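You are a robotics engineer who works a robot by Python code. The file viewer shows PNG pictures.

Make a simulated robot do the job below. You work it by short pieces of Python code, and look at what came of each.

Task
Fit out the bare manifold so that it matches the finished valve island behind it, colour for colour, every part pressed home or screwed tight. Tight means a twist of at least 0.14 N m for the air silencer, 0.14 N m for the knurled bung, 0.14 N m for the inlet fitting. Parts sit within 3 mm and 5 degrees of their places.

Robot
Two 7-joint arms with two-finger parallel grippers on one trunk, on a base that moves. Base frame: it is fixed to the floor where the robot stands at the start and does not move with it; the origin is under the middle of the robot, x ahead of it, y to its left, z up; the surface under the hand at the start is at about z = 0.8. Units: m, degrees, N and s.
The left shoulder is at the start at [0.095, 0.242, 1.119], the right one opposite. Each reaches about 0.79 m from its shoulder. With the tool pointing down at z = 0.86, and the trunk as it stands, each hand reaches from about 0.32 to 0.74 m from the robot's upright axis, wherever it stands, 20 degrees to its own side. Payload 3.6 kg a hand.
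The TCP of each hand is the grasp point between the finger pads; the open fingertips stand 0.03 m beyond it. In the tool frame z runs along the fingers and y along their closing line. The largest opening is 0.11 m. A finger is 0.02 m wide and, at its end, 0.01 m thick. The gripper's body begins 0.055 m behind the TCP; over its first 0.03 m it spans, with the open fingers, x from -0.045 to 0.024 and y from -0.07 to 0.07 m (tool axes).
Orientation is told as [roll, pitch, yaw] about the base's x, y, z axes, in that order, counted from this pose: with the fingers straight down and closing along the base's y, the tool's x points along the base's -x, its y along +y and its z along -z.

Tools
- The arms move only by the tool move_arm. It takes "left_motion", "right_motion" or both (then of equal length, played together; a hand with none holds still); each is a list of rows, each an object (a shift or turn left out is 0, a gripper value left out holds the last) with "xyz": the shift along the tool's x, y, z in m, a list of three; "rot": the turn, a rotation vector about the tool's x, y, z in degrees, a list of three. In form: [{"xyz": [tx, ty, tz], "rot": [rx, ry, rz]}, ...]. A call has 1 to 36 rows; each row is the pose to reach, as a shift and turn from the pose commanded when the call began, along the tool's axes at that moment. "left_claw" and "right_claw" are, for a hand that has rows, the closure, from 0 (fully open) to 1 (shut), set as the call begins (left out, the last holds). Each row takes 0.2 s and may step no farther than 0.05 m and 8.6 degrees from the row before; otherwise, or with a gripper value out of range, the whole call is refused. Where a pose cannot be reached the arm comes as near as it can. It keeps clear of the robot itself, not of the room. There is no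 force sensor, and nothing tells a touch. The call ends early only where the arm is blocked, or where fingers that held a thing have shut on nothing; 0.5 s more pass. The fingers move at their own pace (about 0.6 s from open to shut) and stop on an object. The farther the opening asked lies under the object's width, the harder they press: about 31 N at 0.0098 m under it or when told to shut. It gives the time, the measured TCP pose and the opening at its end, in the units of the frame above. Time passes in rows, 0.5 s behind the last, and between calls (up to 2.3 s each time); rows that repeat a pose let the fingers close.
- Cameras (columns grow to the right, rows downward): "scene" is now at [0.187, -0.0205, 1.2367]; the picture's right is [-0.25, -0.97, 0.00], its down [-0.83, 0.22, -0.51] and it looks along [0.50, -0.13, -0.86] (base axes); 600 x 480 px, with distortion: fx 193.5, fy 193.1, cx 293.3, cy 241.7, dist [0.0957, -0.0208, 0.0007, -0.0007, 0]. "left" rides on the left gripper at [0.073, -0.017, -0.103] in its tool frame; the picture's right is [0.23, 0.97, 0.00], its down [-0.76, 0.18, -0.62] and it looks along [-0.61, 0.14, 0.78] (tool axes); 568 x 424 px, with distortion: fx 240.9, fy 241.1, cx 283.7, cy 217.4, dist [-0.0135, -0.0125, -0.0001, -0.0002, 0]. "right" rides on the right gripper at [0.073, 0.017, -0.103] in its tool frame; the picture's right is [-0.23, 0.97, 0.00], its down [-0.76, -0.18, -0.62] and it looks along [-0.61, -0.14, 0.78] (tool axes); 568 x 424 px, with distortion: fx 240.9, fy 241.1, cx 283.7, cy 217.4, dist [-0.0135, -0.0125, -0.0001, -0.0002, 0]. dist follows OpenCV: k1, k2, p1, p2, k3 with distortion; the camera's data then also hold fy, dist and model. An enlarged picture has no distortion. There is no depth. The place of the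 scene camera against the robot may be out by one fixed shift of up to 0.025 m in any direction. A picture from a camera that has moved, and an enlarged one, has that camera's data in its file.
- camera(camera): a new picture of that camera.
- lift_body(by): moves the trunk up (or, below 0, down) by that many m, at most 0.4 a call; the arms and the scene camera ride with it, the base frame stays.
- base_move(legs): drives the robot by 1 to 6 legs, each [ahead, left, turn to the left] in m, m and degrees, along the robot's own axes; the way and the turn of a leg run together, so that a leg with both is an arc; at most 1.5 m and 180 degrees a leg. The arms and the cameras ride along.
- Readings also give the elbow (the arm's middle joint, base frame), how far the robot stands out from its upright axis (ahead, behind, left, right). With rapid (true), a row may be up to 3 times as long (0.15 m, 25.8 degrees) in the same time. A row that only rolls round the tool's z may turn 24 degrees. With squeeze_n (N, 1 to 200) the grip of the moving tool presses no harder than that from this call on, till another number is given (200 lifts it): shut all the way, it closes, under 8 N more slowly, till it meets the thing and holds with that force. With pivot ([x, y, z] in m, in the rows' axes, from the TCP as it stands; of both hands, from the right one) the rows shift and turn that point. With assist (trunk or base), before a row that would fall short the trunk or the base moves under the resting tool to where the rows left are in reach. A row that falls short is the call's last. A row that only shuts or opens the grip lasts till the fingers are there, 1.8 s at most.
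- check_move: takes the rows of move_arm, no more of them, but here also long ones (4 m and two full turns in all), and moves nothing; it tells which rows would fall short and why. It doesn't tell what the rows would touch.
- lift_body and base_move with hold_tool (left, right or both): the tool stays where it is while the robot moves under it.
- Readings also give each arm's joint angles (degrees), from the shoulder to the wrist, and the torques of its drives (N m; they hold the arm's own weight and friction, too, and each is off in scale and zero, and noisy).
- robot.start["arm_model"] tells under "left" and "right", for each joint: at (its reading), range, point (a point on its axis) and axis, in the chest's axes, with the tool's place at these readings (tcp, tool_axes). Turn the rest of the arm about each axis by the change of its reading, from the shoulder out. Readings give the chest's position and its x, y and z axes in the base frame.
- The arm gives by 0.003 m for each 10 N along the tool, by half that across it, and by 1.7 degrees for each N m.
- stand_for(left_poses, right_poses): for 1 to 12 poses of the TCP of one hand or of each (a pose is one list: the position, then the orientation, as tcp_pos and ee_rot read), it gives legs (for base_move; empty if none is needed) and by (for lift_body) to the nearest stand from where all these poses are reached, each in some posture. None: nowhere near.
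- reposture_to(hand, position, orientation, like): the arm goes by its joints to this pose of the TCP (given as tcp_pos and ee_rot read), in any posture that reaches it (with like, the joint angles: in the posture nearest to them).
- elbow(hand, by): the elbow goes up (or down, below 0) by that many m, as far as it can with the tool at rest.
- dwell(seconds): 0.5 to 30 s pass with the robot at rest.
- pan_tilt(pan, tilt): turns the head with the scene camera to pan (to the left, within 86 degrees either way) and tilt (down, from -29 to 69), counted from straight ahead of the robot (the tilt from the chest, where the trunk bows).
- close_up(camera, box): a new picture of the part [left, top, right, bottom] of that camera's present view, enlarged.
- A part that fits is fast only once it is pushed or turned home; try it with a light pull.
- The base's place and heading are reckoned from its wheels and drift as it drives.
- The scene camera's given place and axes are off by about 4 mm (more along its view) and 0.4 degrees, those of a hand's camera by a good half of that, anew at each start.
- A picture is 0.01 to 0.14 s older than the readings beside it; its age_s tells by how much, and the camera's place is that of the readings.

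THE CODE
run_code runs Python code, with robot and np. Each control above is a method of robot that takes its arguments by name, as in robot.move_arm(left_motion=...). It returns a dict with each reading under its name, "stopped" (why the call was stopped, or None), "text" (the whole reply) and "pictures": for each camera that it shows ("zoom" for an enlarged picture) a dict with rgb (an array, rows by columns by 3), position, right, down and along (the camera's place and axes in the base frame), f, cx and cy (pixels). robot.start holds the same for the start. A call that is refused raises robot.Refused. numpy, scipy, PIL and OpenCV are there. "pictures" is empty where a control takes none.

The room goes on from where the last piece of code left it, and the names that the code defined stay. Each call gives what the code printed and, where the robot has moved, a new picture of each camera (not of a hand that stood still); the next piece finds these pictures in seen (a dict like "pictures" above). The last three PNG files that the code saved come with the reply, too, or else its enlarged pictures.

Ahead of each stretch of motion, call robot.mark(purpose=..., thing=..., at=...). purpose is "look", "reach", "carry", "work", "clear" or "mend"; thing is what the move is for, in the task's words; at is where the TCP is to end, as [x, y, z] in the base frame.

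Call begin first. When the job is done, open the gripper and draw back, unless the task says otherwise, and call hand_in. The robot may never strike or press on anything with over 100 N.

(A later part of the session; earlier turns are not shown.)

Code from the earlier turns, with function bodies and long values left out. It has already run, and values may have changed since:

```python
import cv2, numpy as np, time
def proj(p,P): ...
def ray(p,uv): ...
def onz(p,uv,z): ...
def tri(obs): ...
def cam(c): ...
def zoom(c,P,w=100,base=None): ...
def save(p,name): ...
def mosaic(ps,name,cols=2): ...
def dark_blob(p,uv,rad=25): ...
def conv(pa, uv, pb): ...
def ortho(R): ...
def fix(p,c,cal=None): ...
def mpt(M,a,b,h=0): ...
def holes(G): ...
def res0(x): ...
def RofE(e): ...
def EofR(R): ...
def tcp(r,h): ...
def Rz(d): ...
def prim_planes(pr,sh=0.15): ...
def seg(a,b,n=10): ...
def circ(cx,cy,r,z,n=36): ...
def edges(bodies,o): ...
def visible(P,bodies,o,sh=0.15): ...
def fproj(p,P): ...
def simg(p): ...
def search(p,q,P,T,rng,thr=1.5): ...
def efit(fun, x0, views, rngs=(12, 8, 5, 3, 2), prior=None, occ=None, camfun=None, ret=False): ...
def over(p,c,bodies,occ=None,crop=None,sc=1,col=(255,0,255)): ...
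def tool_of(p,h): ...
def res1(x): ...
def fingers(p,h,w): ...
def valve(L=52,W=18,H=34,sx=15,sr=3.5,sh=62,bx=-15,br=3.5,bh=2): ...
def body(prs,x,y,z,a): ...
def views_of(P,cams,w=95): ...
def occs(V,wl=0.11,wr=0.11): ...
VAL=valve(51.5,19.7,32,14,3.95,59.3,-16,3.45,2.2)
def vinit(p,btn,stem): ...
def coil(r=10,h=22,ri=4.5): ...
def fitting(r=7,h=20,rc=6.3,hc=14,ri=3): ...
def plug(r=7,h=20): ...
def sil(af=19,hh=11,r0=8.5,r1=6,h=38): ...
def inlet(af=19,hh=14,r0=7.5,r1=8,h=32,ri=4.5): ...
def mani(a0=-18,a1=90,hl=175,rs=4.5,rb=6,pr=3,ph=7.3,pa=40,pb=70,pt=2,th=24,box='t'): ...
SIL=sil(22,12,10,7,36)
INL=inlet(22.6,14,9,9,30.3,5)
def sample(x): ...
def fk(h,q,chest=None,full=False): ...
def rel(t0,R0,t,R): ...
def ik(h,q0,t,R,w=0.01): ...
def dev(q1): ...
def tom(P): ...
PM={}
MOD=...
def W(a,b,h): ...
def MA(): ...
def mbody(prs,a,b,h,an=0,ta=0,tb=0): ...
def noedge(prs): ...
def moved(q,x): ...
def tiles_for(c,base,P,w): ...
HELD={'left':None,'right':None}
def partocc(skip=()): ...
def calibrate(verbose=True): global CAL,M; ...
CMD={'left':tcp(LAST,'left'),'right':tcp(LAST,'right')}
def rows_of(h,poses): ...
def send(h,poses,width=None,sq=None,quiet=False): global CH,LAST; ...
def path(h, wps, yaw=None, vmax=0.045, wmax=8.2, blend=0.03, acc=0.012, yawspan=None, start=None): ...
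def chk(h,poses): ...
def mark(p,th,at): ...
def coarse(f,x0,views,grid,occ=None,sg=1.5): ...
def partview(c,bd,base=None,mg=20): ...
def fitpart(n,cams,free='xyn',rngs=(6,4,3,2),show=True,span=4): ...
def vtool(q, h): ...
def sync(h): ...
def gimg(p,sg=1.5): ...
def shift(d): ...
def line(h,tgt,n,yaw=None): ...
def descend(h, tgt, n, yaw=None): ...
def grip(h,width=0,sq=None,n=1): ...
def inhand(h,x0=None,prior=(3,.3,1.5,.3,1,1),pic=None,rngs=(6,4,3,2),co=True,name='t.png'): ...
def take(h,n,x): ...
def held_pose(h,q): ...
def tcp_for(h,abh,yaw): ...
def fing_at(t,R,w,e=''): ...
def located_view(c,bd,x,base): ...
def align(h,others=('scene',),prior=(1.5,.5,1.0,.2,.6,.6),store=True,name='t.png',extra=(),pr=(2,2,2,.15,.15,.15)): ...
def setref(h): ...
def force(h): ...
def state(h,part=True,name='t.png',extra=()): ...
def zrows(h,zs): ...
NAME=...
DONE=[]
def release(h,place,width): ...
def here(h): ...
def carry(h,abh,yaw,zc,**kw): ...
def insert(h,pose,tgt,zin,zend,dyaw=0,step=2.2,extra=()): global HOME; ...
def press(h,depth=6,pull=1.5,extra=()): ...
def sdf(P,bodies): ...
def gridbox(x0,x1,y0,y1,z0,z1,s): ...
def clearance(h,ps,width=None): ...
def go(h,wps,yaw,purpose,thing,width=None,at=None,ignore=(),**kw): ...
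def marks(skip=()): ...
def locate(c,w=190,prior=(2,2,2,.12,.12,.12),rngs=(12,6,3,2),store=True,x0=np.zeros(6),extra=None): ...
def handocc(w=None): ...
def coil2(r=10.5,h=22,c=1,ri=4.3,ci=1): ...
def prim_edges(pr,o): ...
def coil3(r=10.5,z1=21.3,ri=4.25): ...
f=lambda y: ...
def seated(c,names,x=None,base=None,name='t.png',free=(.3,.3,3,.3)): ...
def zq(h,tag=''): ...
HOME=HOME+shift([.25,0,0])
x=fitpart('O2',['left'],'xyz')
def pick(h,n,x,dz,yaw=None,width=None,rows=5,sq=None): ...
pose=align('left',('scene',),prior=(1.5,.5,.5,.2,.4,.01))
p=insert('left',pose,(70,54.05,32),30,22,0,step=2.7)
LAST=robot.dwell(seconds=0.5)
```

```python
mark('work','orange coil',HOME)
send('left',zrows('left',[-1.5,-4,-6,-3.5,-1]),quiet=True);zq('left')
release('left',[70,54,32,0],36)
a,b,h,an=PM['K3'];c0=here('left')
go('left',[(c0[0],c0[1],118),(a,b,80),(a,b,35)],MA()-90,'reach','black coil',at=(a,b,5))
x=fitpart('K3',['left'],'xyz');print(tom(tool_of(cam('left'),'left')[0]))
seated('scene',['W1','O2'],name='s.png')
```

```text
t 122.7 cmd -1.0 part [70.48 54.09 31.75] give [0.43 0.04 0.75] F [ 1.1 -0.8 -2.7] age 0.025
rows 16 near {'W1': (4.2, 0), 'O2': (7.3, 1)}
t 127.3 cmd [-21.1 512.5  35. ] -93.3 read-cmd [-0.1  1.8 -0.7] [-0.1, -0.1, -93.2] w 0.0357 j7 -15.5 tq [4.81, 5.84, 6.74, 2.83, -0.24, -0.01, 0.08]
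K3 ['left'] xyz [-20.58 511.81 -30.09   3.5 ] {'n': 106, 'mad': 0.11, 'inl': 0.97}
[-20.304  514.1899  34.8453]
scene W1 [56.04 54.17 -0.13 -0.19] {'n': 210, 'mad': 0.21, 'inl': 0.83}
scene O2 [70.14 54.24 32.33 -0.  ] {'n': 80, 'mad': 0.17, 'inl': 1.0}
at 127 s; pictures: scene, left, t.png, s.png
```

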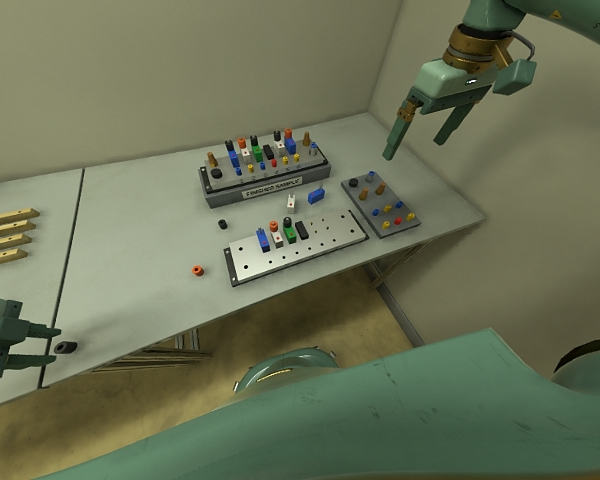

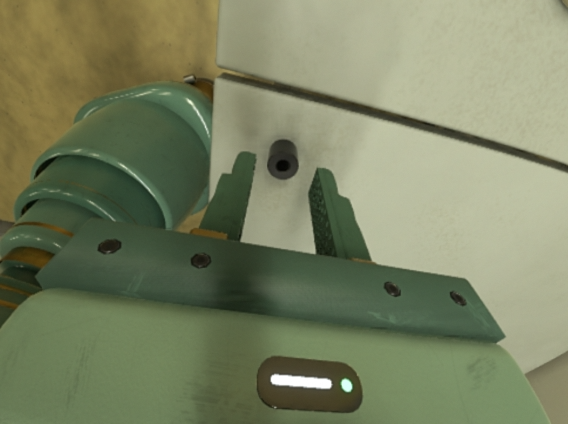

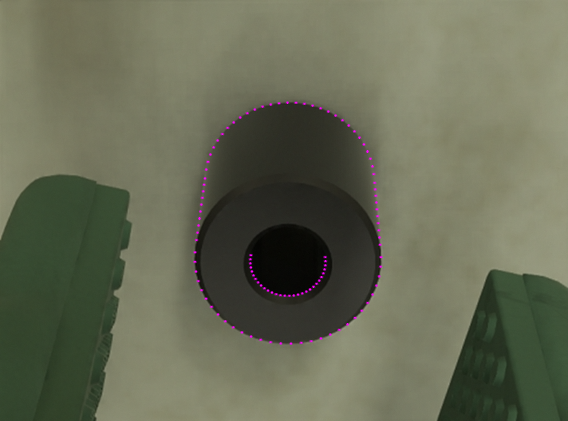

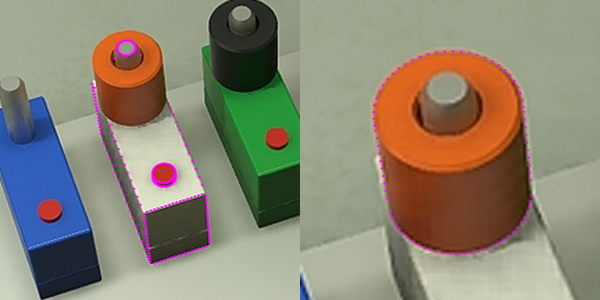

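```python
pick('left','K3',x,35,rows=4)
carry('left',(70,90,66),MA()-90,120)
pose=align('left',('scene',),prior=(1.5,.5,.5,.2,.4,.01))
```

```text
K3 ['left'] xyz [-20.51 511.19 -30.38   3.5 ] {'n': 106, 'mad': 0.18, 'inl': 0.87}
before closing [ 0.16  0.12 35.08]
t 129.0 cmd [-21.4 510.1   5.1] -93.3 read-cmd [-0.6  1.  -0.5] [-0.1, 0.0, -93.2] w 0.0196 j7 -15.4 tq [5.31, 6.84, 6.67, 2.93, -0.16, 0.03, 0.02]
in hand K3 [ 0.19  0.11 35.04] axis [-0.05  0.  ] change [ 0.03  0.11  0.    0.    0.05 -0.  ] {'n': 59, 'mad': 0.15, 'inl': 0.81}
rows 17 near {'B1': (9.9, 16)}
t 132.8 cmd [ 69.9  89.8 101. ] -93.3 read-cmd [ 0.8 -1.5 -0.7] [-0.1, 0.0, -93.2] w 0.0196 j7 39.9 tq [14.3, -1.17, 8.33, 3.09, -0.25, 0.12, 0.03]
loc left [-0.41  0.85  0.74  0.06 -0.04 -0.05] {'n': 469, 'mad': 0.16}
loc scene [ 0.65  0.14  0.29 -0.02  0.08 -0.02] {'n': 1319, 'mad': 0.16}
K3 pose [70.88 89.2  66.25  0.02  0.05 -0.29] in hand [ 0.11  0.11 35.05] change [-0.09 -0.    0.01  0.05  0.19 -0.  ] {'n': 64, 'mad': 0.2, 'inl': 0.84}
at 133 s; pictures: scene, left, t.png
```

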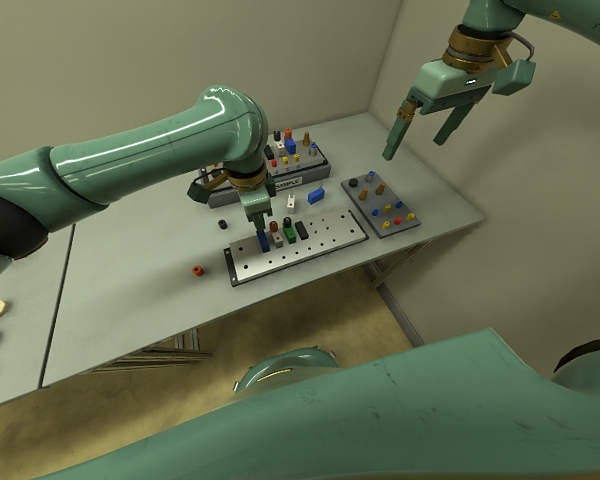

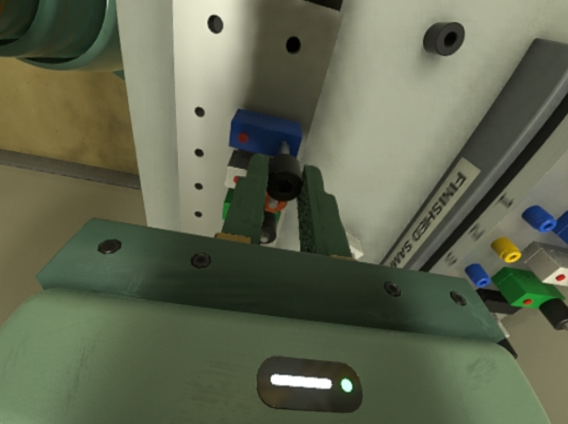

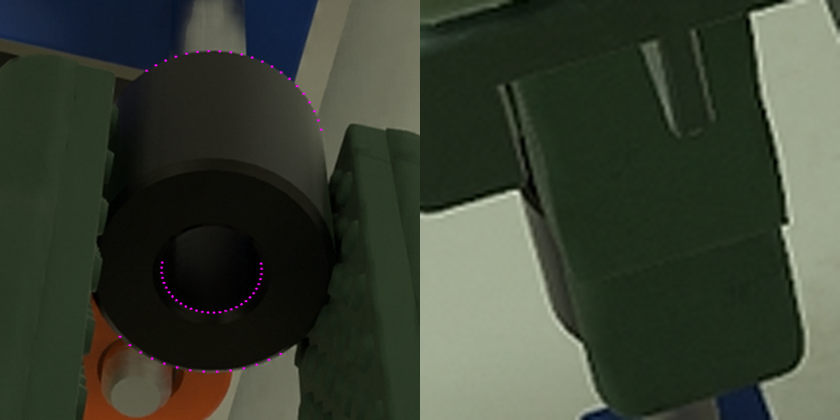

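```python
p=insert('left',pose,(70,89.95,32),30,22,0,step=2.7)
if p[2]<56:
    mark('work','black coil',HOME)
    send('left',zrows('left',[18,13,8,4,1,-1.5,-4,-6,-7,-4,-1]),quiet=True);state('left')
for n,P,yw in [('O1',(50.7,263.5,5),86.7),('O1hi',(50.7,263.5,120),86.7),('K1',(173.5,180.7,5),86.7),('inlet',(176,-310,18),176),('inlethi',(176,-310,90),176),('FL',(9,150,33),0),('BL',(63,150,33),0),('FR',(9,-150,33),0),('BR',(63,-150,33),0),('h1',(0,90,33),0),('h6',(0,-90,33),0),('sil1',(116,-250,18),0),('sil2',(116,-310,18),0),('bung',(176,-250,18),0),('B2',(175.7,-118.6,10),-80),('W2',(172,-31.6,10),-29),('FY3',(-4,-330,20),0)]:
    q,e,el=ik('right',LAST['right_joint angles'],W(*P),RofE([0,0,yw])); print(n,q.round(0),round(e,4),el)
```

```text
give vis [ 0.38  0.09 -0.03] read [-0.74 -0.34 -0.25] F [0. 1. 0.] {'n': 420, 'mad': 0.2} tool [70.28 89.9  89.02]
  part if not slipped [70.35 90.05 53.97  0.03  0.11 -0.31]
  slip [ 0.01 -0.04  0.04 -0.    0.09  0.  ] {'n': 63, 'mad': 0.16, 'inl': 0.83}
  give vis [-0.12  0.19  0.76] read [0.19 0.92 1.15] F [-1.  3. -1.] {'n': 514, 'mad': 0.28} tool [69.78 90.01 66.81]
  part if not slipped [69.93 90.08 31.76  0.01 -0.03 -0.19]
  slip [-0.    0.01  0.27  0.   -0.02 -0.  ] {'n': 15, 'mad': 0.61, 'inl': 0.67}
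O1 [  75.  -15.  -89.   67.   99. -107.   20.] 0.0 [ 0.3169 -0.1907  1.0487]
O1hi [  93.  -14.  -89.   74.  120. -111.   27.] 0.0 [ 0.3425 -0.2011  1.1405]
K1 [  78.  -14.  -81.   41.   97. -101.  -11.] 0.0 [ 0.3259 -0.1967  1.0689]
inlet [  69.   38.  -53.   53.   96. -108. -144.] 0.0 [ 0.2347 -0.4649  1.0568]
inlethi [  78.   43.  -59.   59.  108. -117. -136.] 0.0 [ 0.2327 -0.483   1.0949]
FL [  85.    8.  -97.  102.  106. -102.  117.] 0.0 [ 0.3298 -0.3186  1.0884]
BL [  83.    6.  -92.   89.  107. -104.  107.] 0.0 [ 0.3302 -0.3074  1.0818]
FR [  73.   60.  -81.  118.  103. -101.   80.] 0.0 [ 0.1544 -0.5314  1.0938]
BR [  76.   53.  -81.  106.  105. -102.   74.] 0.0 [ 0.1894 -0.5128  1.0908]
h1 [  85.   19.  -97.  111.  104. -101.  116.] 0.0 [ 0.3115 -0.3764  1.0922]
h6 [  77.   52.  -87.  122.  102. -102.   92.] 0.0 [ 0.1931 -0.5101  1.0895]
sil1 [  71.   52.  -72.   83.  105. -101.   51.] 0.0 [ 0.1861 -0.5103  1.0778]
sil2 [  69.   54.  -66.   75.  105. -101.   40.] 0.0 [ 0.1745 -0.5165  1.0769]
bung [  73.   40.  -66.   63.  102. -104.   43.] 0.0 [ 0.2373 -0.4678  1.0674]
B2 [ 80.  32. -84.  72. 105. -98. 141.] 0.0 [ 0.2735 -0.4344  1.0811]
W2 [  77.   22.  -80.   73.  102. -103.  101.] 0.0 [ 0.2954 -0.3887  1.0629]
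FY3 [ 54.  76. -61. 102. 105. -93.  42.] 0.0 [ 0.0625 -0.5583  1.1099]
at 137 s; pictures: scene, left, t.png
```

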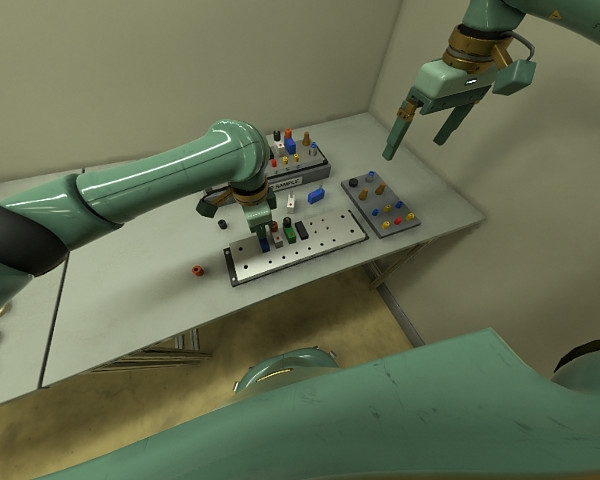

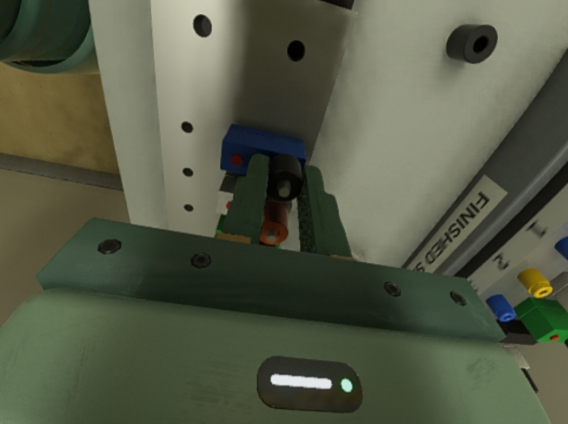

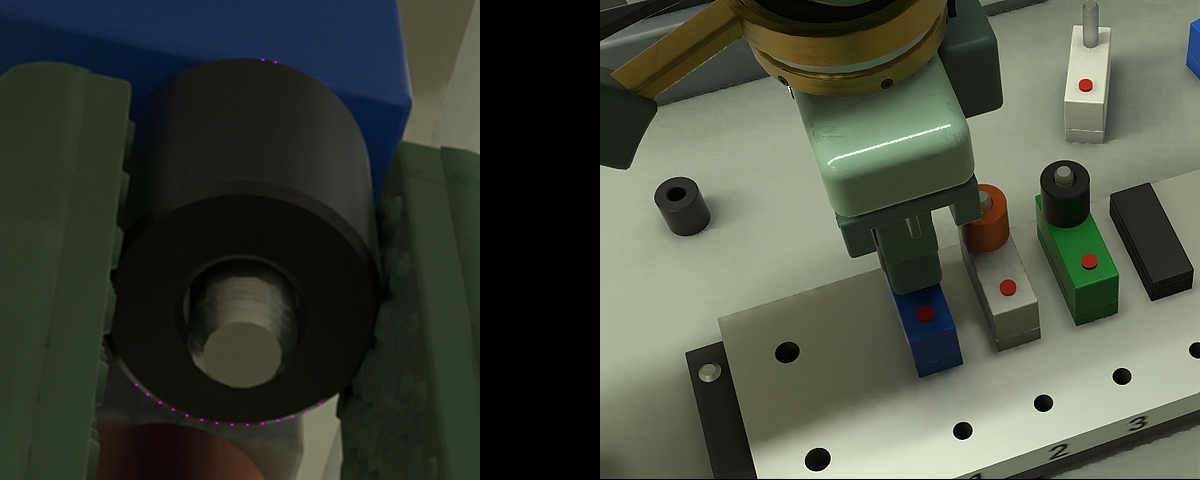

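```python
release('left',[70,90,32,0],36);c0=here('left')
go('left',[(c0[0],c0[1],125),(90,480,170)],None,'clear','black coil')
calibrate(False);sync('right')
a,b,h,an=PM['W2']
go('right',[(a,b,125),(a,b,52)],an+MA(),'reach','white valve',at=(a,b,16),width=40,yawspan='early')
x=fitpart('W2',['right'],'xyzn');print(tom(tool_of(cam('right'),'right')[0]))
seated('scene',['B1','K3'],name='s.png')
```

```text
rows 14 near {'B1': (4.0, 0), 'K3': (7.1, 0)}
t 140.5 cmd [ 90. 480. 170.] -93.3 read-cmd [ 0.2 -0.  -0.6] [0.0, 0.0, -93.4] w 0.0355 j7 1.4 tq [9.82, 2.53, 7.27, 1.59, -0.14, -0.05, 0.09]
M [ 0.3633 -0.1848  0.8312 -0.0584] -3.34489418377941 [0.0002 0.0003 0.0014 0.0011] finger [0.0096 0.0557 0.0281]
rows 11 near {}
t 143.2 cmd [171.9 -31.6  52. ] -28.9 read-cmd [ 0.4  0.5 -0.8] [-0.1, 0.0, -29.0] w 0.0406 j7 102.3 tq [21.1, 1.09, 7.18, -0.16, -0.15, 0.03, 0.12]
W2 ['right'] xyzn [170.19 -31.29 -28.77 -25.55] {'n': 255, 'mad': 0.21, 'inl': 0.88}
[170.9052 -30.4975  52.4072]
scene B1 [56.   89.95 -0.12 -0.23] {'n': 195, 'mad': 0.19, 'inl': 0.95}
scene K3 [70.03 90.11 31.71 -0.  ] {'n': 51, 'mad': 0.11, 'inl': 1.0}
at 143 s; pictures: scene, right, left, t.png, s.png
```

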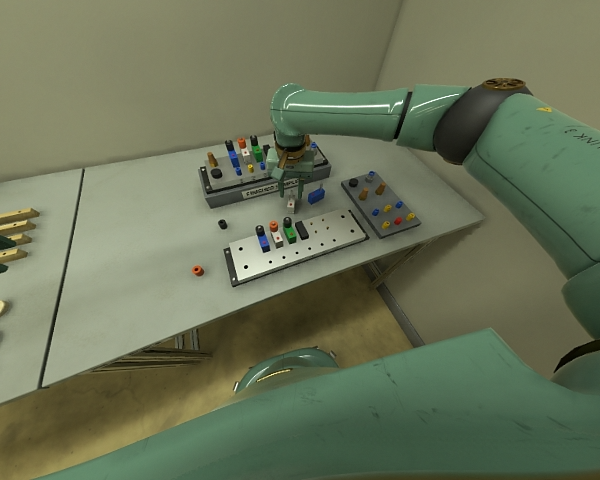

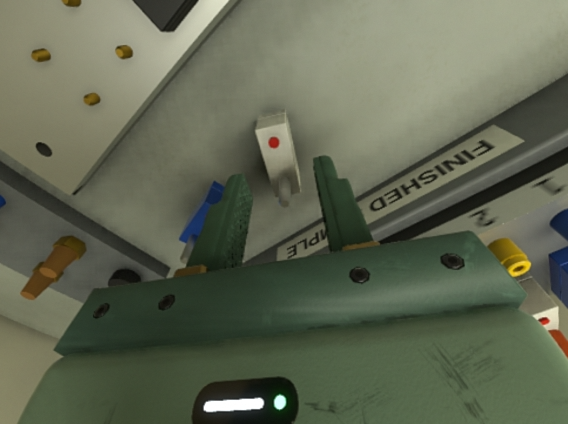

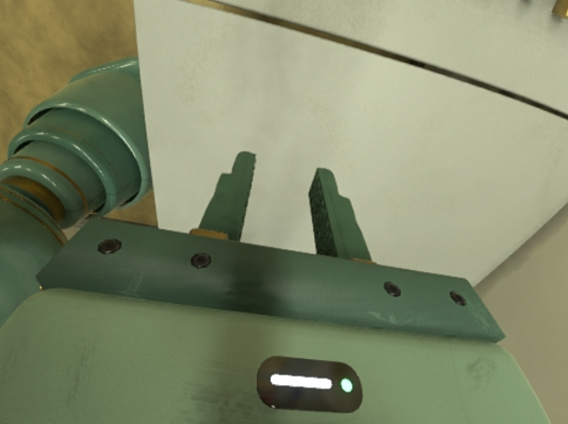

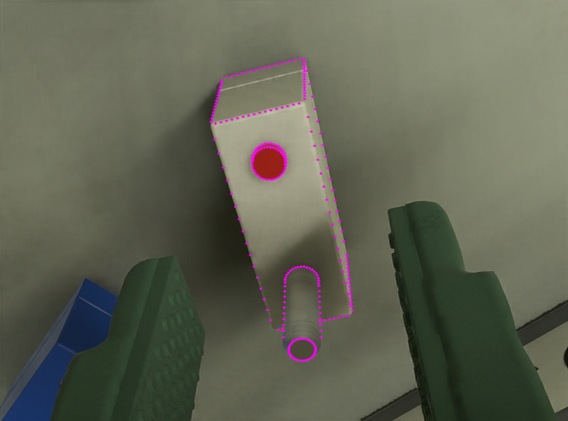

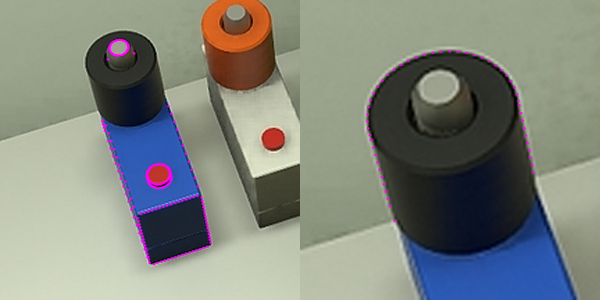

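```python
pick('right','W2',x,46,yaw=x[3]+MA())
carry('right',(56,-54,15),MA(),88)
pose=align('right',('scene',))
```

```text
W2 ['right'] xyzn [171.05 -31.23 -30.62 -25.59] {'n': 242, 'mad': 0.2, 'inl': 0.87}
before closing [ 0.7   1.18 46.26]
t 146.2 cmd [171.2 -32.4  16.8] -28.9 read-cmd [-0.7 -1.  -1.1] [-0.1, -0.1, -29.0] w 0.0187 j7 99.7 tq [19.66, -0.29, 6.17, -0.07, 0.04, -0.02, 0.15]
in hand W2 [ 0.31  0.04 46.25] axis [ 0.27 -0.21] change [-0.39  0.04  0.12 -0.21 -0.27  0.1 ] {'n': 176, 'mad': 0.2, 'inl': 0.84}
rows 9 near {}
t 148.4 cmd [ 56.3 -54.   61.3] -3.3 read-cmd [ 1.1 -0.7 -0.5] [0.1, 0.0, -3.3] w 0.0187 j7 94.4 tq [16.6, 1.8, 7.44, 0.48, -0.13, 0.06, 0.1]
loc right [ 2.18  0.18 -0.99  0.09  0.08  0.06] {'n': 1391, 'mad': 0.42}
loc scene [ 0.61  0.15  0.28 -0.01  0.08 -0.02] {'n': 1131, 'mad': 0.16}
W2 pose [ 57.36 -54.14  14.65   0.15  -0.25  -0.2 ] in hand [ 0.36 -0.11 46.16] change [ 0.06 -0.15 -0.09  0.14 -0.06 -0.17] {'n': 306, 'mad': 0.34, 'inl': 0.74}
at 148 s; pictures: scene, right, t.png
```

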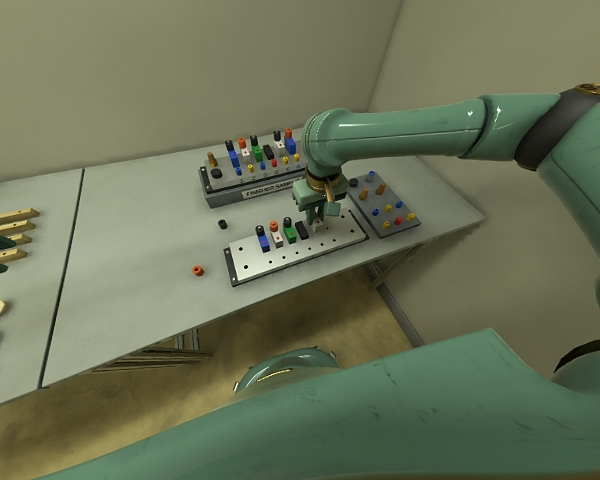

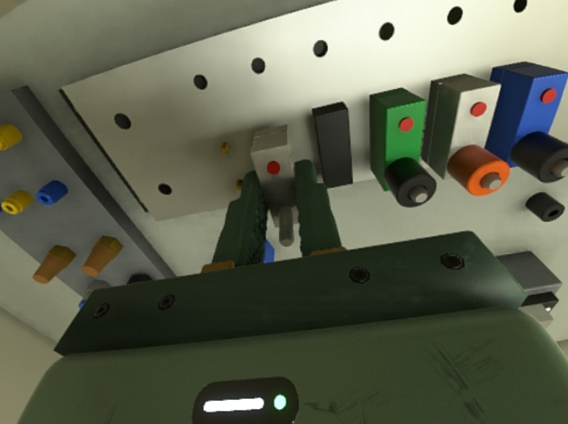

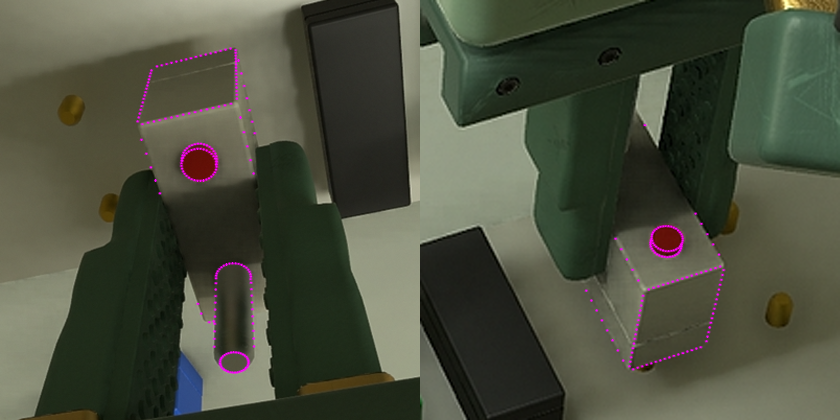

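```python
def press(h,depth=6,pull=1.4,extra=()):
    z0=(CMD[h][0]-HOME)[2]*1e3; mark('work',NAME[HELD[h][0]],HOME)
    send(h,zrows(h,list(np.linspace(z0,-depth+.8,max(2,int(np.ceil((z0+depth)/2.2))))[1:])+[-depth]),quiet=True); print('pressed'); p1=state(h)
    if p1[2]-state.slip[2]>press.h+1.2: raise RuntimeError('not home')
    zs=-depth+state.d[2]
    send(h,zrows(h,[(zs-depth)/2,zs,zs+pull-.1,zs+pull]),quiet=True); print('pulled'); p2=state(h)
    ok=(p2[2]-p1[2])<0.35; print('HOLDS' if ok else 'LOOSE',round(p2[2]-p1[2],2)); return ok
press.h=0
p=insert('right',pose,(56,-54,0),10,2.5,-pose[3]*.7)
if p[2]<6.5 and np.hypot(p[0]-56,p[1]+54)<.7:
    mark('work','white valve',HOME);send('right',zrows('right',[1,0]),quiet=True);zq('right')
    ok=press('right',depth=7)
```

```text
give vis [-0.09  0.09  2.47] read [0.06 1.59 2.35] F [-2.  1. -8.] {'n': 1288, 'mad': 0.46} tool [ 56.34 -53.9   51.13]
  part if not slipped [ 56.07 -53.95   4.97   0.17  -0.46  -0.14]
  slip [-0.01  0.01  0.14  0.01  0.14  0.18] {'n': 199, 'mad': 0.22, 'inl': 0.81}
 t 150.6 cmd 0.0 part [ 56.07 -53.82   4.04] give [-0.15  0.26  4.04] F [ -3.5   0.8 -11.5] age 0.043
pressed
  give vis [-0.05  0.27  6.9 ] read [0.35 1.71 6.85] F [ -0.   1. -22.] {'n': 1244, 'mad': 0.47} tool [ 56.38 -53.72  46.07]
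  part if not slipped [ 56.11 -53.8   -0.1    0.16  -0.45  -0.11]
  slip [-0.    0.03  0.09 -0.    0.14  0.11] {'n': 198, 'mad': 0.25, 'inl': 0.8}
pulled
  give vis [ 0.01  0.2  -1.43] read [ 0.35  1.71 -1.46] F [-6. -1.  3.] {'n': 1243, 'mad': 0.47} tool [ 56.44 -53.79  46.03]
  part if not slipped [ 56.1  -53.81  -0.13   0.17  -0.36  -0.2 ]
  slip [-0.    0.05  0.06  0.    0.14  0.14] {'n': 201, 'mad': 0.22, 'inl': 0.79}
HOLDS -0.03
at 153 s; pictures: scene, right, t.png
```

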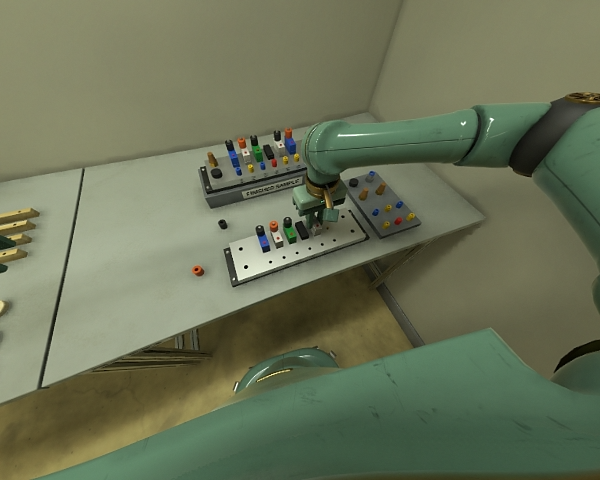

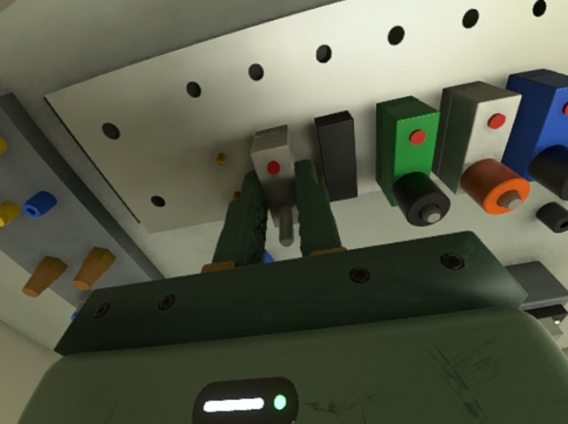

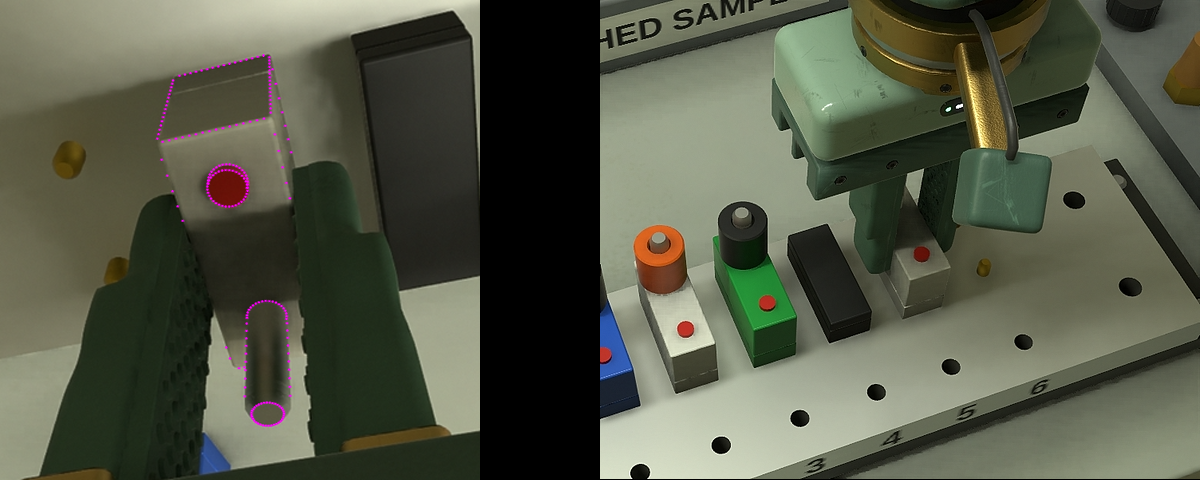

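```python
release('right',[56,-54,0,0],30)
a,b,h,an=PM['B2'];c0=here('right')
go('right',[(c0[0],c0[1],112),(a,b,105),(a,b,52)],an+MA()+90,'reach','blue valve',at=(a,b,12),width=70,ignore=('BP',))
x=fitpart('B2',['right'],'xyzn');print(tom(tool_of(cam('right'),'right')[0]))
```

```text
rows 9 near {'W2': (9.7, 0), 'BP': (4.5, 0)}
t 155.4 cmd [ 175.7 -118.6   52. ] 10.1 read-cmd [-1.6 -0.5 -1.4] [0.0, 0.1, 10.1] w 0.07 j7 54.0 tq [20.04, 2.02, 6.61, 0.57, -0.19, 0.07, 0.16]
B2 ['right'] xyzn [ 174.01 -117.93  -30.36  -76.76] {'n': 218, 'mad': 0.32, 'inl': 0.78}
[ 173.22   -118.3748   50.3886]
at 155 s; pictures: scene, right, t.png
```

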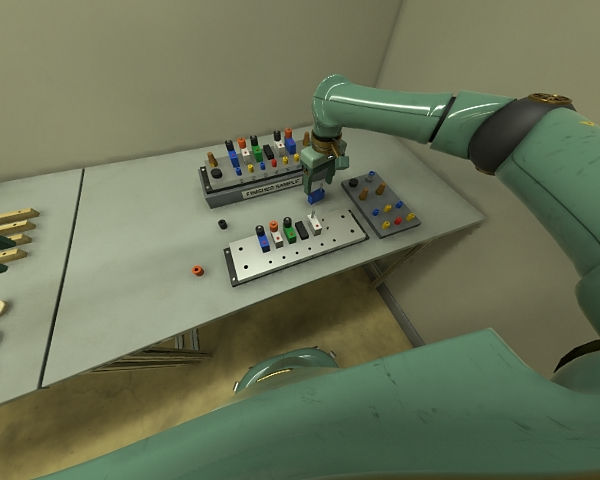

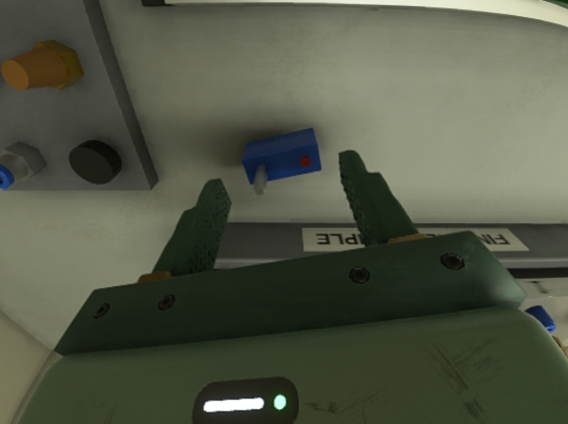

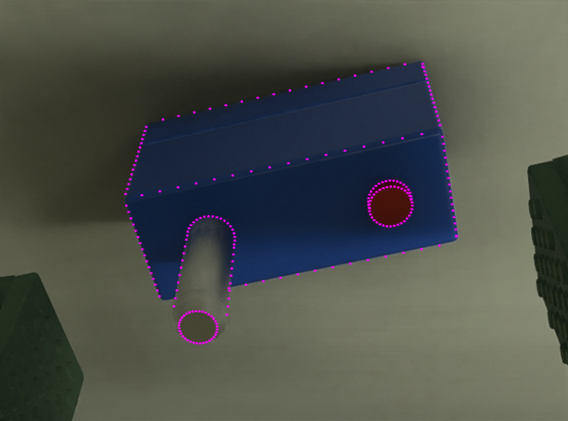

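```python
pick('right','B2',x,42,yaw=x[3]+MA()+90)
carry('right',(56,-90,15),MA()+90,84)
pose=align('right',('scene',))
```

```text
B2 ['right'] xyzn [ 174.29 -118.77  -29.05  -77.01] {'n': 223, 'mad': 0.36, 'inl': 0.75}
before closing [ 1.09  0.28 42.18]
t 157.8 cmd [ 176.5 -118.2   13.3] 9.9 read-cmd [-1.3  0.8 -1.7] [-0.1, 0.0, 9.8] w 0.051 j7 51.0 tq [19.25, 1.45, 6.12, 0.45, 0.09, -0.05, 0.12]
in hand B2 [ 0.4  -0.09 42.55] axis [0.31 0.06] change [-0.69 -0.09  0.47  0.06 -0.31  0.1 ] {'n': 161, 'mad': 0.26, 'inl': 0.86}
rows 14 near {}
t 160.9 cmd [ 55.9 -89.6  57.6] 86.7 read-cmd [-1.  -0.  -1.7] [-0.1, -0.2, 86.7] w 0.051 j7 1.7 tq [15.96, 1.98, 7.41, 0.59, -0.17, 0.03, 0.13]
loc right [ 2.49  0.09 -0.54  0.    0.02  0.02] {'n': 362, 'mad': 0.27}
loc scene [ 0.25  0.09  0.3  -0.02  0.05 -0.01] {'n': 1248, 'mad': 0.21}
B2 pose [ 54.76 -91.05  14.15   0.05  -0.13  -0.61] in hand [ 0.41 -0.08 42.29] change [ 0.    0.01 -0.26  0.11 -0.26 -0.07] {'n': 187, 'mad': 0.27, 'inl': 0.85}
at 161 s; pictures: scene, right, t.png
```

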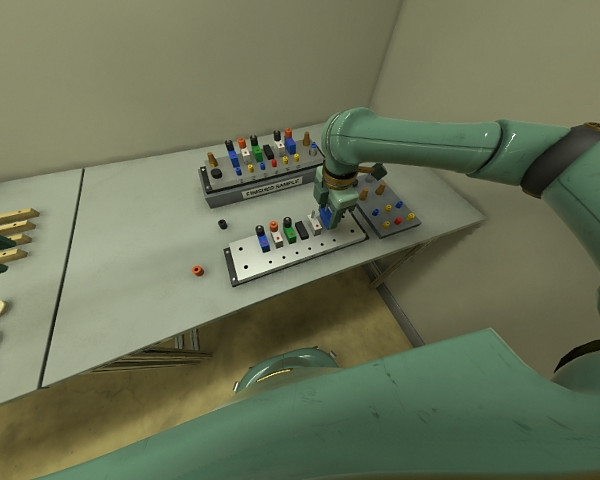

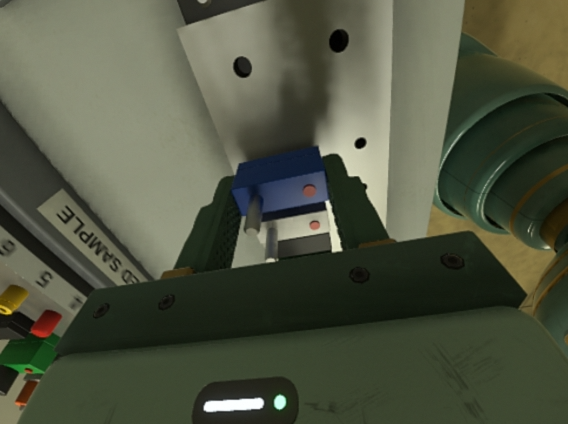

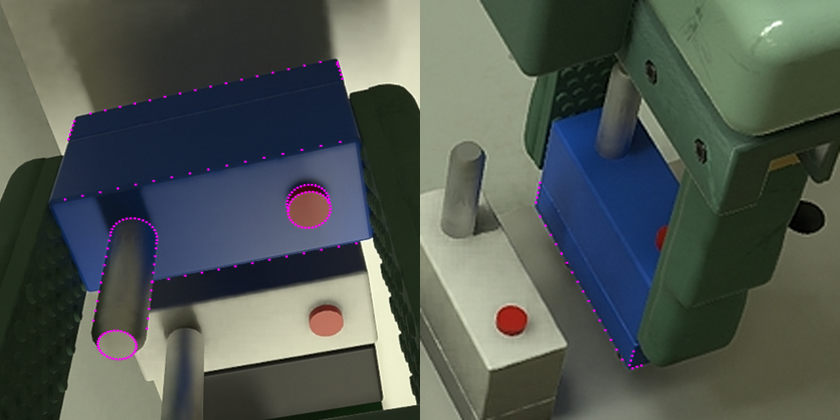

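```python
p=insert('right',pose,(56,-90,0),10,2.5,-pose[3]*.7)
if p[2]<6.0 and np.hypot(p[0]-56,p[1]+90)<.7: ok=press('right',depth=7)
```

```text
give vis [0.   0.32 2.91] read [ 0.25 -0.76  3.65] F [ 3.  1. -8.] {'n': 313, 'mad': 0.32} tool [ 55.95 -89.31  47.71]
  part if not slipped [ 56.07 -89.71   5.41  -0.08  -0.22  -0.58]
  slip [-0.02 -0.02  0.07  0.01  0.03  0.03] {'n': 163, 'mad': 0.3, 'inl': 0.81}
pressed
  give vis [-0.06  0.4   7.06] read [-1.07  1.26  7.55] F [  1.   2. -21.] {'n': 249, 'mad': 0.32} tool [ 55.89 -89.22  42.35]
  part if not slipped [ 56.06 -89.69   0.06  -0.06  -0.3   -0.48]
  slip [-0.02 -0.03  0.09  0.01  0.04  0.02] {'n': 171, 'mad': 0.32, 'inl': 0.84}
pulled
  give vis [-0.02  0.35 -1.4 ] read [-1.07  1.26 -0.91] F [-4.  0.  5.] {'n': 248, 'mad': 0.31} tool [ 55.92 -89.27  42.35]
  part if not slipped [ 56.04 -89.69   0.06  -0.06  -0.22  -0.55]
  slip [-0.02 -0.04  0.08  0.    0.04  0.  ] {'n': 173, 'mad': 0.32, 'inl': 0.85}
HOLDS -0.0
at 165 s; pictures: scene, right, t.png
```

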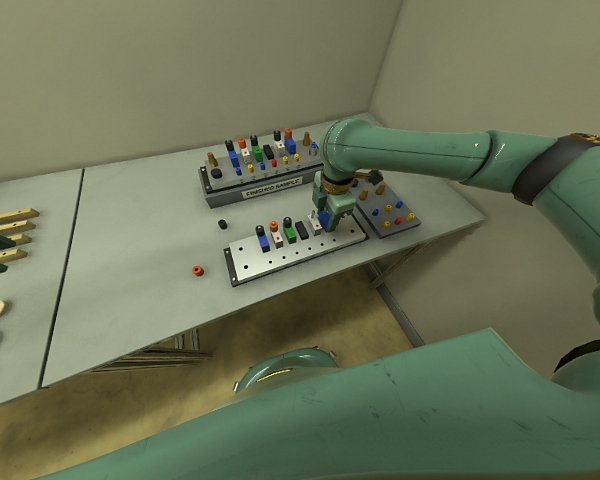

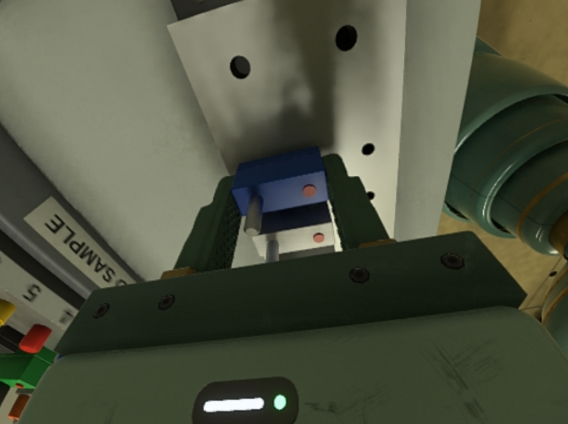

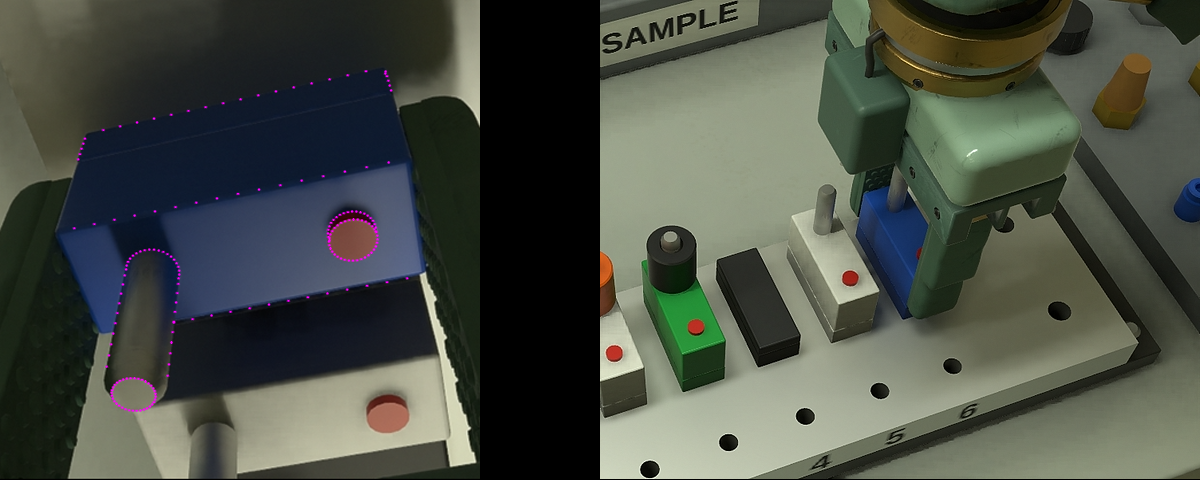

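```python
release('right',[56,-90,0,0],68)
go('right',[(56,-18,34)],None,'reach','blanking plate',acc=.008)
xl,info,tl,base=locate('right',rngs=(16,10,6,3,2));t,R=vtool(tl[0],'right');print(tom(t),info)
seated('right',['BP','W2'],xl,base)
```

```text
rows 6 near {'B2': (8.1, 0), 'W2': (8.2, 3), 'manifold': (4.0, 5), 'BP': (8.0, 3)}
t 167.3 cmd [ 56. -18.  34.] 86.6 read-cmd [-0.3  1.3 -0.9] [0.0, 0.0, 86.5] w 0.0679 j7 10.6 tq [17.18, 0.66, 6.79, 1.02, 0.02, -0.02, 0.13]
[ 56.1026 -17.8306  34.15  ] {'n': 883, 'mad': 0.35}
right BP [ 56.04 -17.96   0.25   0.05] {'n': 99, 'mad': 0.31, 'inl': 0.78}
right W2 [ 56.02 -54.02  -0.01  -0.  ] {'n': 222, 'mad': 0.27, 'inl': 0.8}
at 167 s; pictures: scene, right, t.png
```

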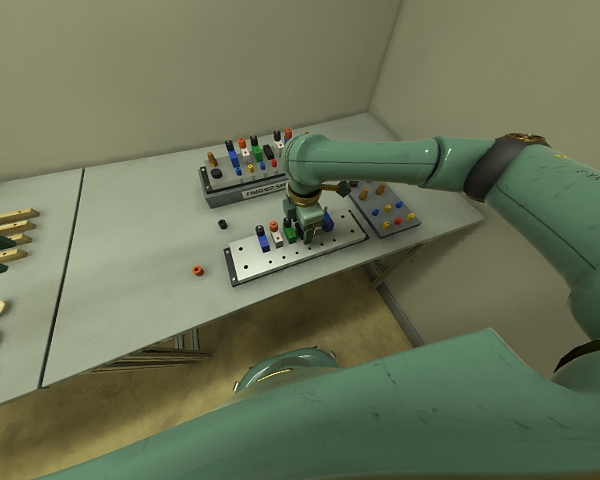

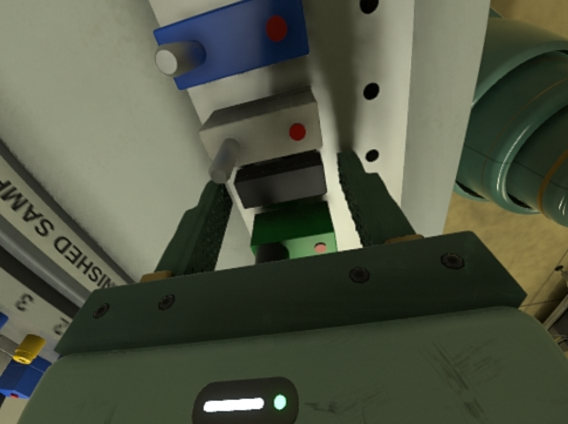

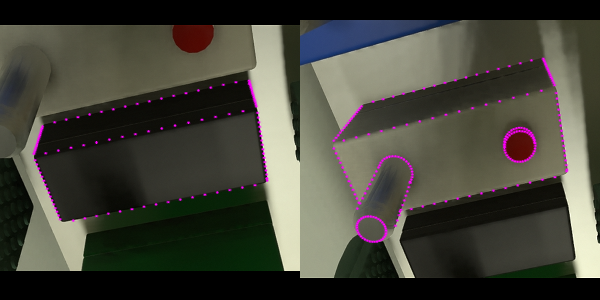

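```python
def regrip(h,n,sq=None):
    global HOME
    mark('work',NAME[n],CMD[h][0]); grip(h,sq=sq)
    xl,info,tl,base=locate(h,store=False,rngs=(16,10,6,3,2));t,R=vtool(moved(fix(base,h),xl),h); _,tp,Rp=mbody(None,*PM[n])
    HELD[h]=(n,R.T@(tp-t),R.T@Rp); align.tool=tom(t); setref(h); HOME=CMD[h][0].copy()
    if n in DONE: DONE.remove(n)
regrip('right','BP')
send('right',zrows('right',[.7,1.3,1.4]),quiet=True);state('right')
```

```text
t 168.2 cmd [ 56. -18.  34.] 86.6 read-cmd [-1.4  1.3 -1. ] [0.1, 0.0, 86.5] w 0.0513 j7 10.7 tq [17.14, 0.6, 6.92, 0.38, -0.27, 0.02, 0.12]
  give vis [ 0.   -0.   -1.41] read [ 0.   0.  -1.4] F [-0. -1.  7.] {'n': 865, 'mad': 0.38} tool [ 56.08 -17.37  34.82]
  part if not slipped [ 55.99 -17.99  -0.01  -0.     0.02  -0.01]
  slip [-0.06 -0.05  0.38 -0.01  3.02  0.05] {'n': 55, 'mad': 0.2, 'inl': 0.84}
at 169 s; pictures: scene, right, t.png
```

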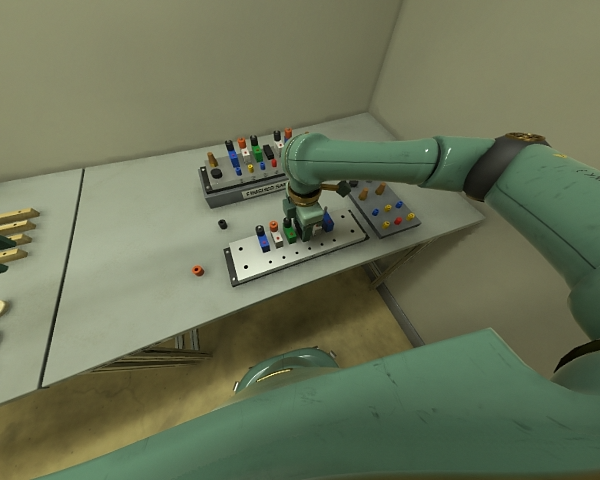

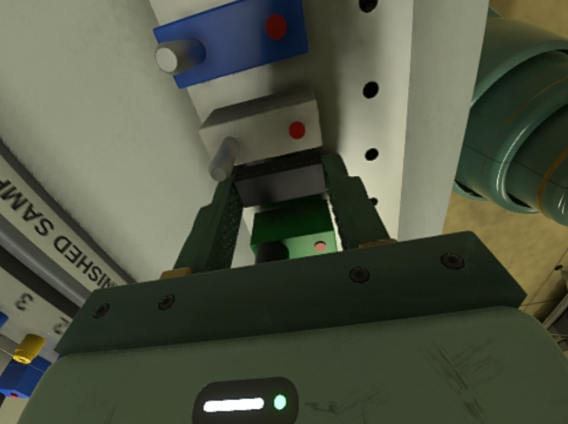

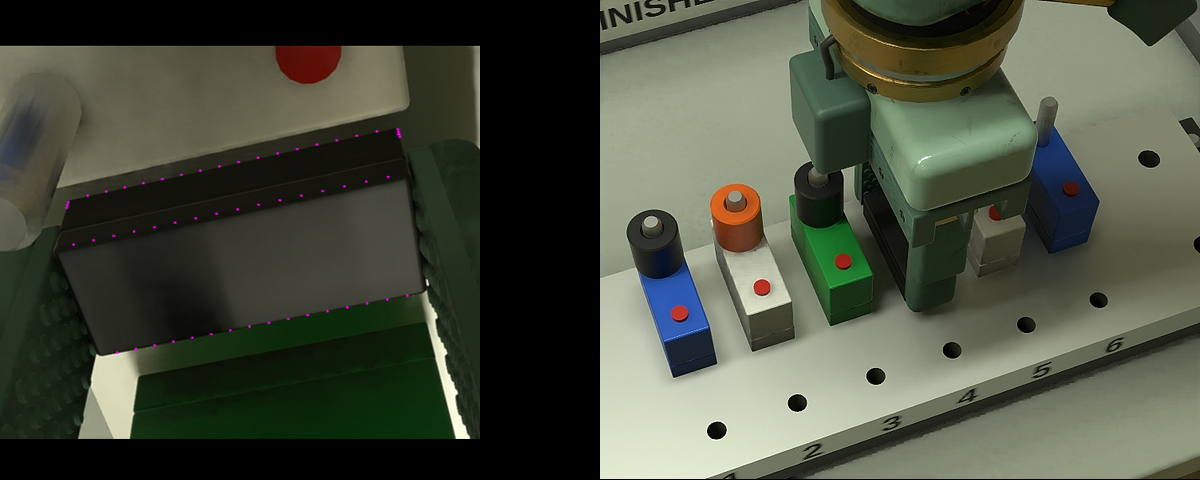

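```python
release('right',[56,-18,0,0],64);calibrate(False)
a,b,h,an=PM['K1'];c0=here('right')
go('right',[(c0[0],c0[1],118),(a,b,108),(a,b,35)],None,'reach','black coil',at=(a,b,5))
x=fitpart('K1',['right'],'xyz');print(tom(tool_of(cam('right'),'right')[0]))
```

```text
M [ 0.3628 -0.1848  0.8313 -0.0591] -3.3883764333982693 [0.0002 0.0002 0.0013 0.001 ] finger [0.0096 0.0556 0.0281]
rows 12 near {'BP': (5.7, 0), 'manifold': (8.4, 0)}
t 172.3 cmd [173.5 180.7  35. ] 86.6 read-cmd [-1.1  2.  -0.9] [0.1, 0.0, 86.4] w 0.0645 j7 -5.8 tq [19.34, -3.34, 4.46, 1.21, -0.21, 0.07, 0.14]
K1 ['right'] xyz [170.89 179.57 -29.69   3.5 ] {'n': 103, 'mad': 0.11, 'inl': 0.96}
[170.8082 180.6013  35.0911]
at 172 s; pictures: scene, right, t.png
```

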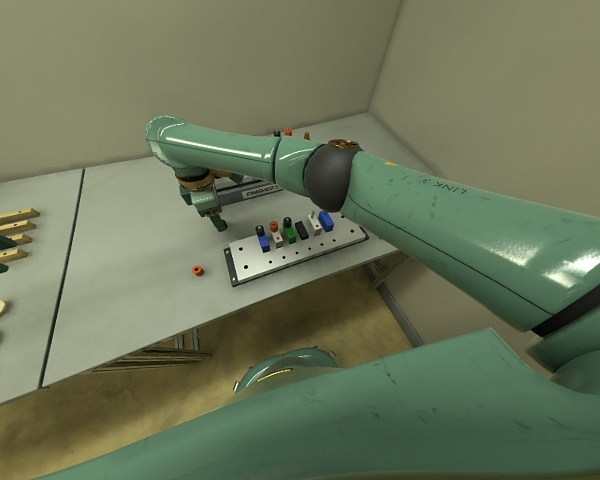

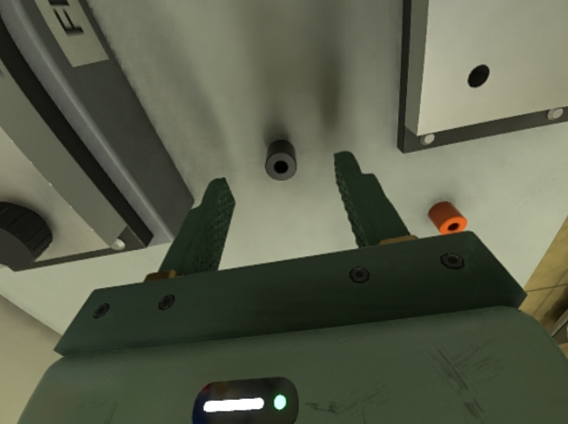

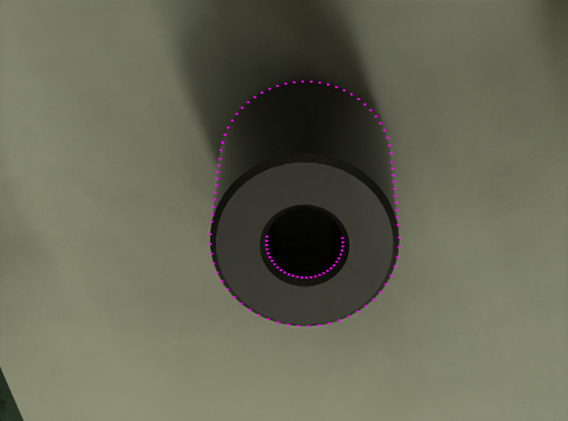

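```python
pick('right','K1',x,35,rows=4,width=38)
carry('right',(70,-54,66),MA()+90,120)
pose=align('right',('scene',),prior=(1.5,.5,.5,.2,.4,.01))
```

```text
K1 ['right'] xyz [170.95 181.44 -28.91   3.5 ] {'n': 103, 'mad': 0.12, 'inl': 0.94}
before closing [-0.76 -0.07 35.93]
t 174.2 cmd [173.6 179.7   5.2] 86.6 read-cmd [-1.2  1.8 -0.3] [0.2, 0.1, 86.4] w 0.0193 j7 -10.1 tq [19.74, -4.41, 4.34, 0.94, -0.08, 0.0, 0.14]
in hand K1 [-1.01 -0.17 35.44] axis [-0.1  -0.01] change [-0.24 -0.17 -0.02 -0.01  0.1   0.  ] {'n': 58, 'mad': 0.14, 'inl': 0.97}
rows 13 near {'W2': (9.9, 12)}
t 177.1 cmd [ 69.8 -55.  101.4] 86.6 read-cmd [-0.9 -0.1 -1.4] [0.0, 0.0, 86.5] w 0.0193 j7 9.4 tq [16.89, 2.18, 7.56, 0.16, -0.19, 0.06, 0.1]
loc right [ 1.2  -1.23 -0.96 -0.05  0.15 -0.07] {'n': 690, 'mad': 0.26}
loc scene [ 0.27  0.12  0.43 -0.01  0.05 -0.01] {'n': 1523, 'mad': 0.22}
K1 pose [ 69.21 -55.46  65.17   0.04   0.11  -0.  ] in hand [-0.89 -0.09 35.03] change [ 0.12  0.07 -0.42  0.05 -0.19 -0.  ] {'n': 75, 'mad': 0.22, 'inl': 0.95}
at 177 s; pictures: scene, right, t.png
```

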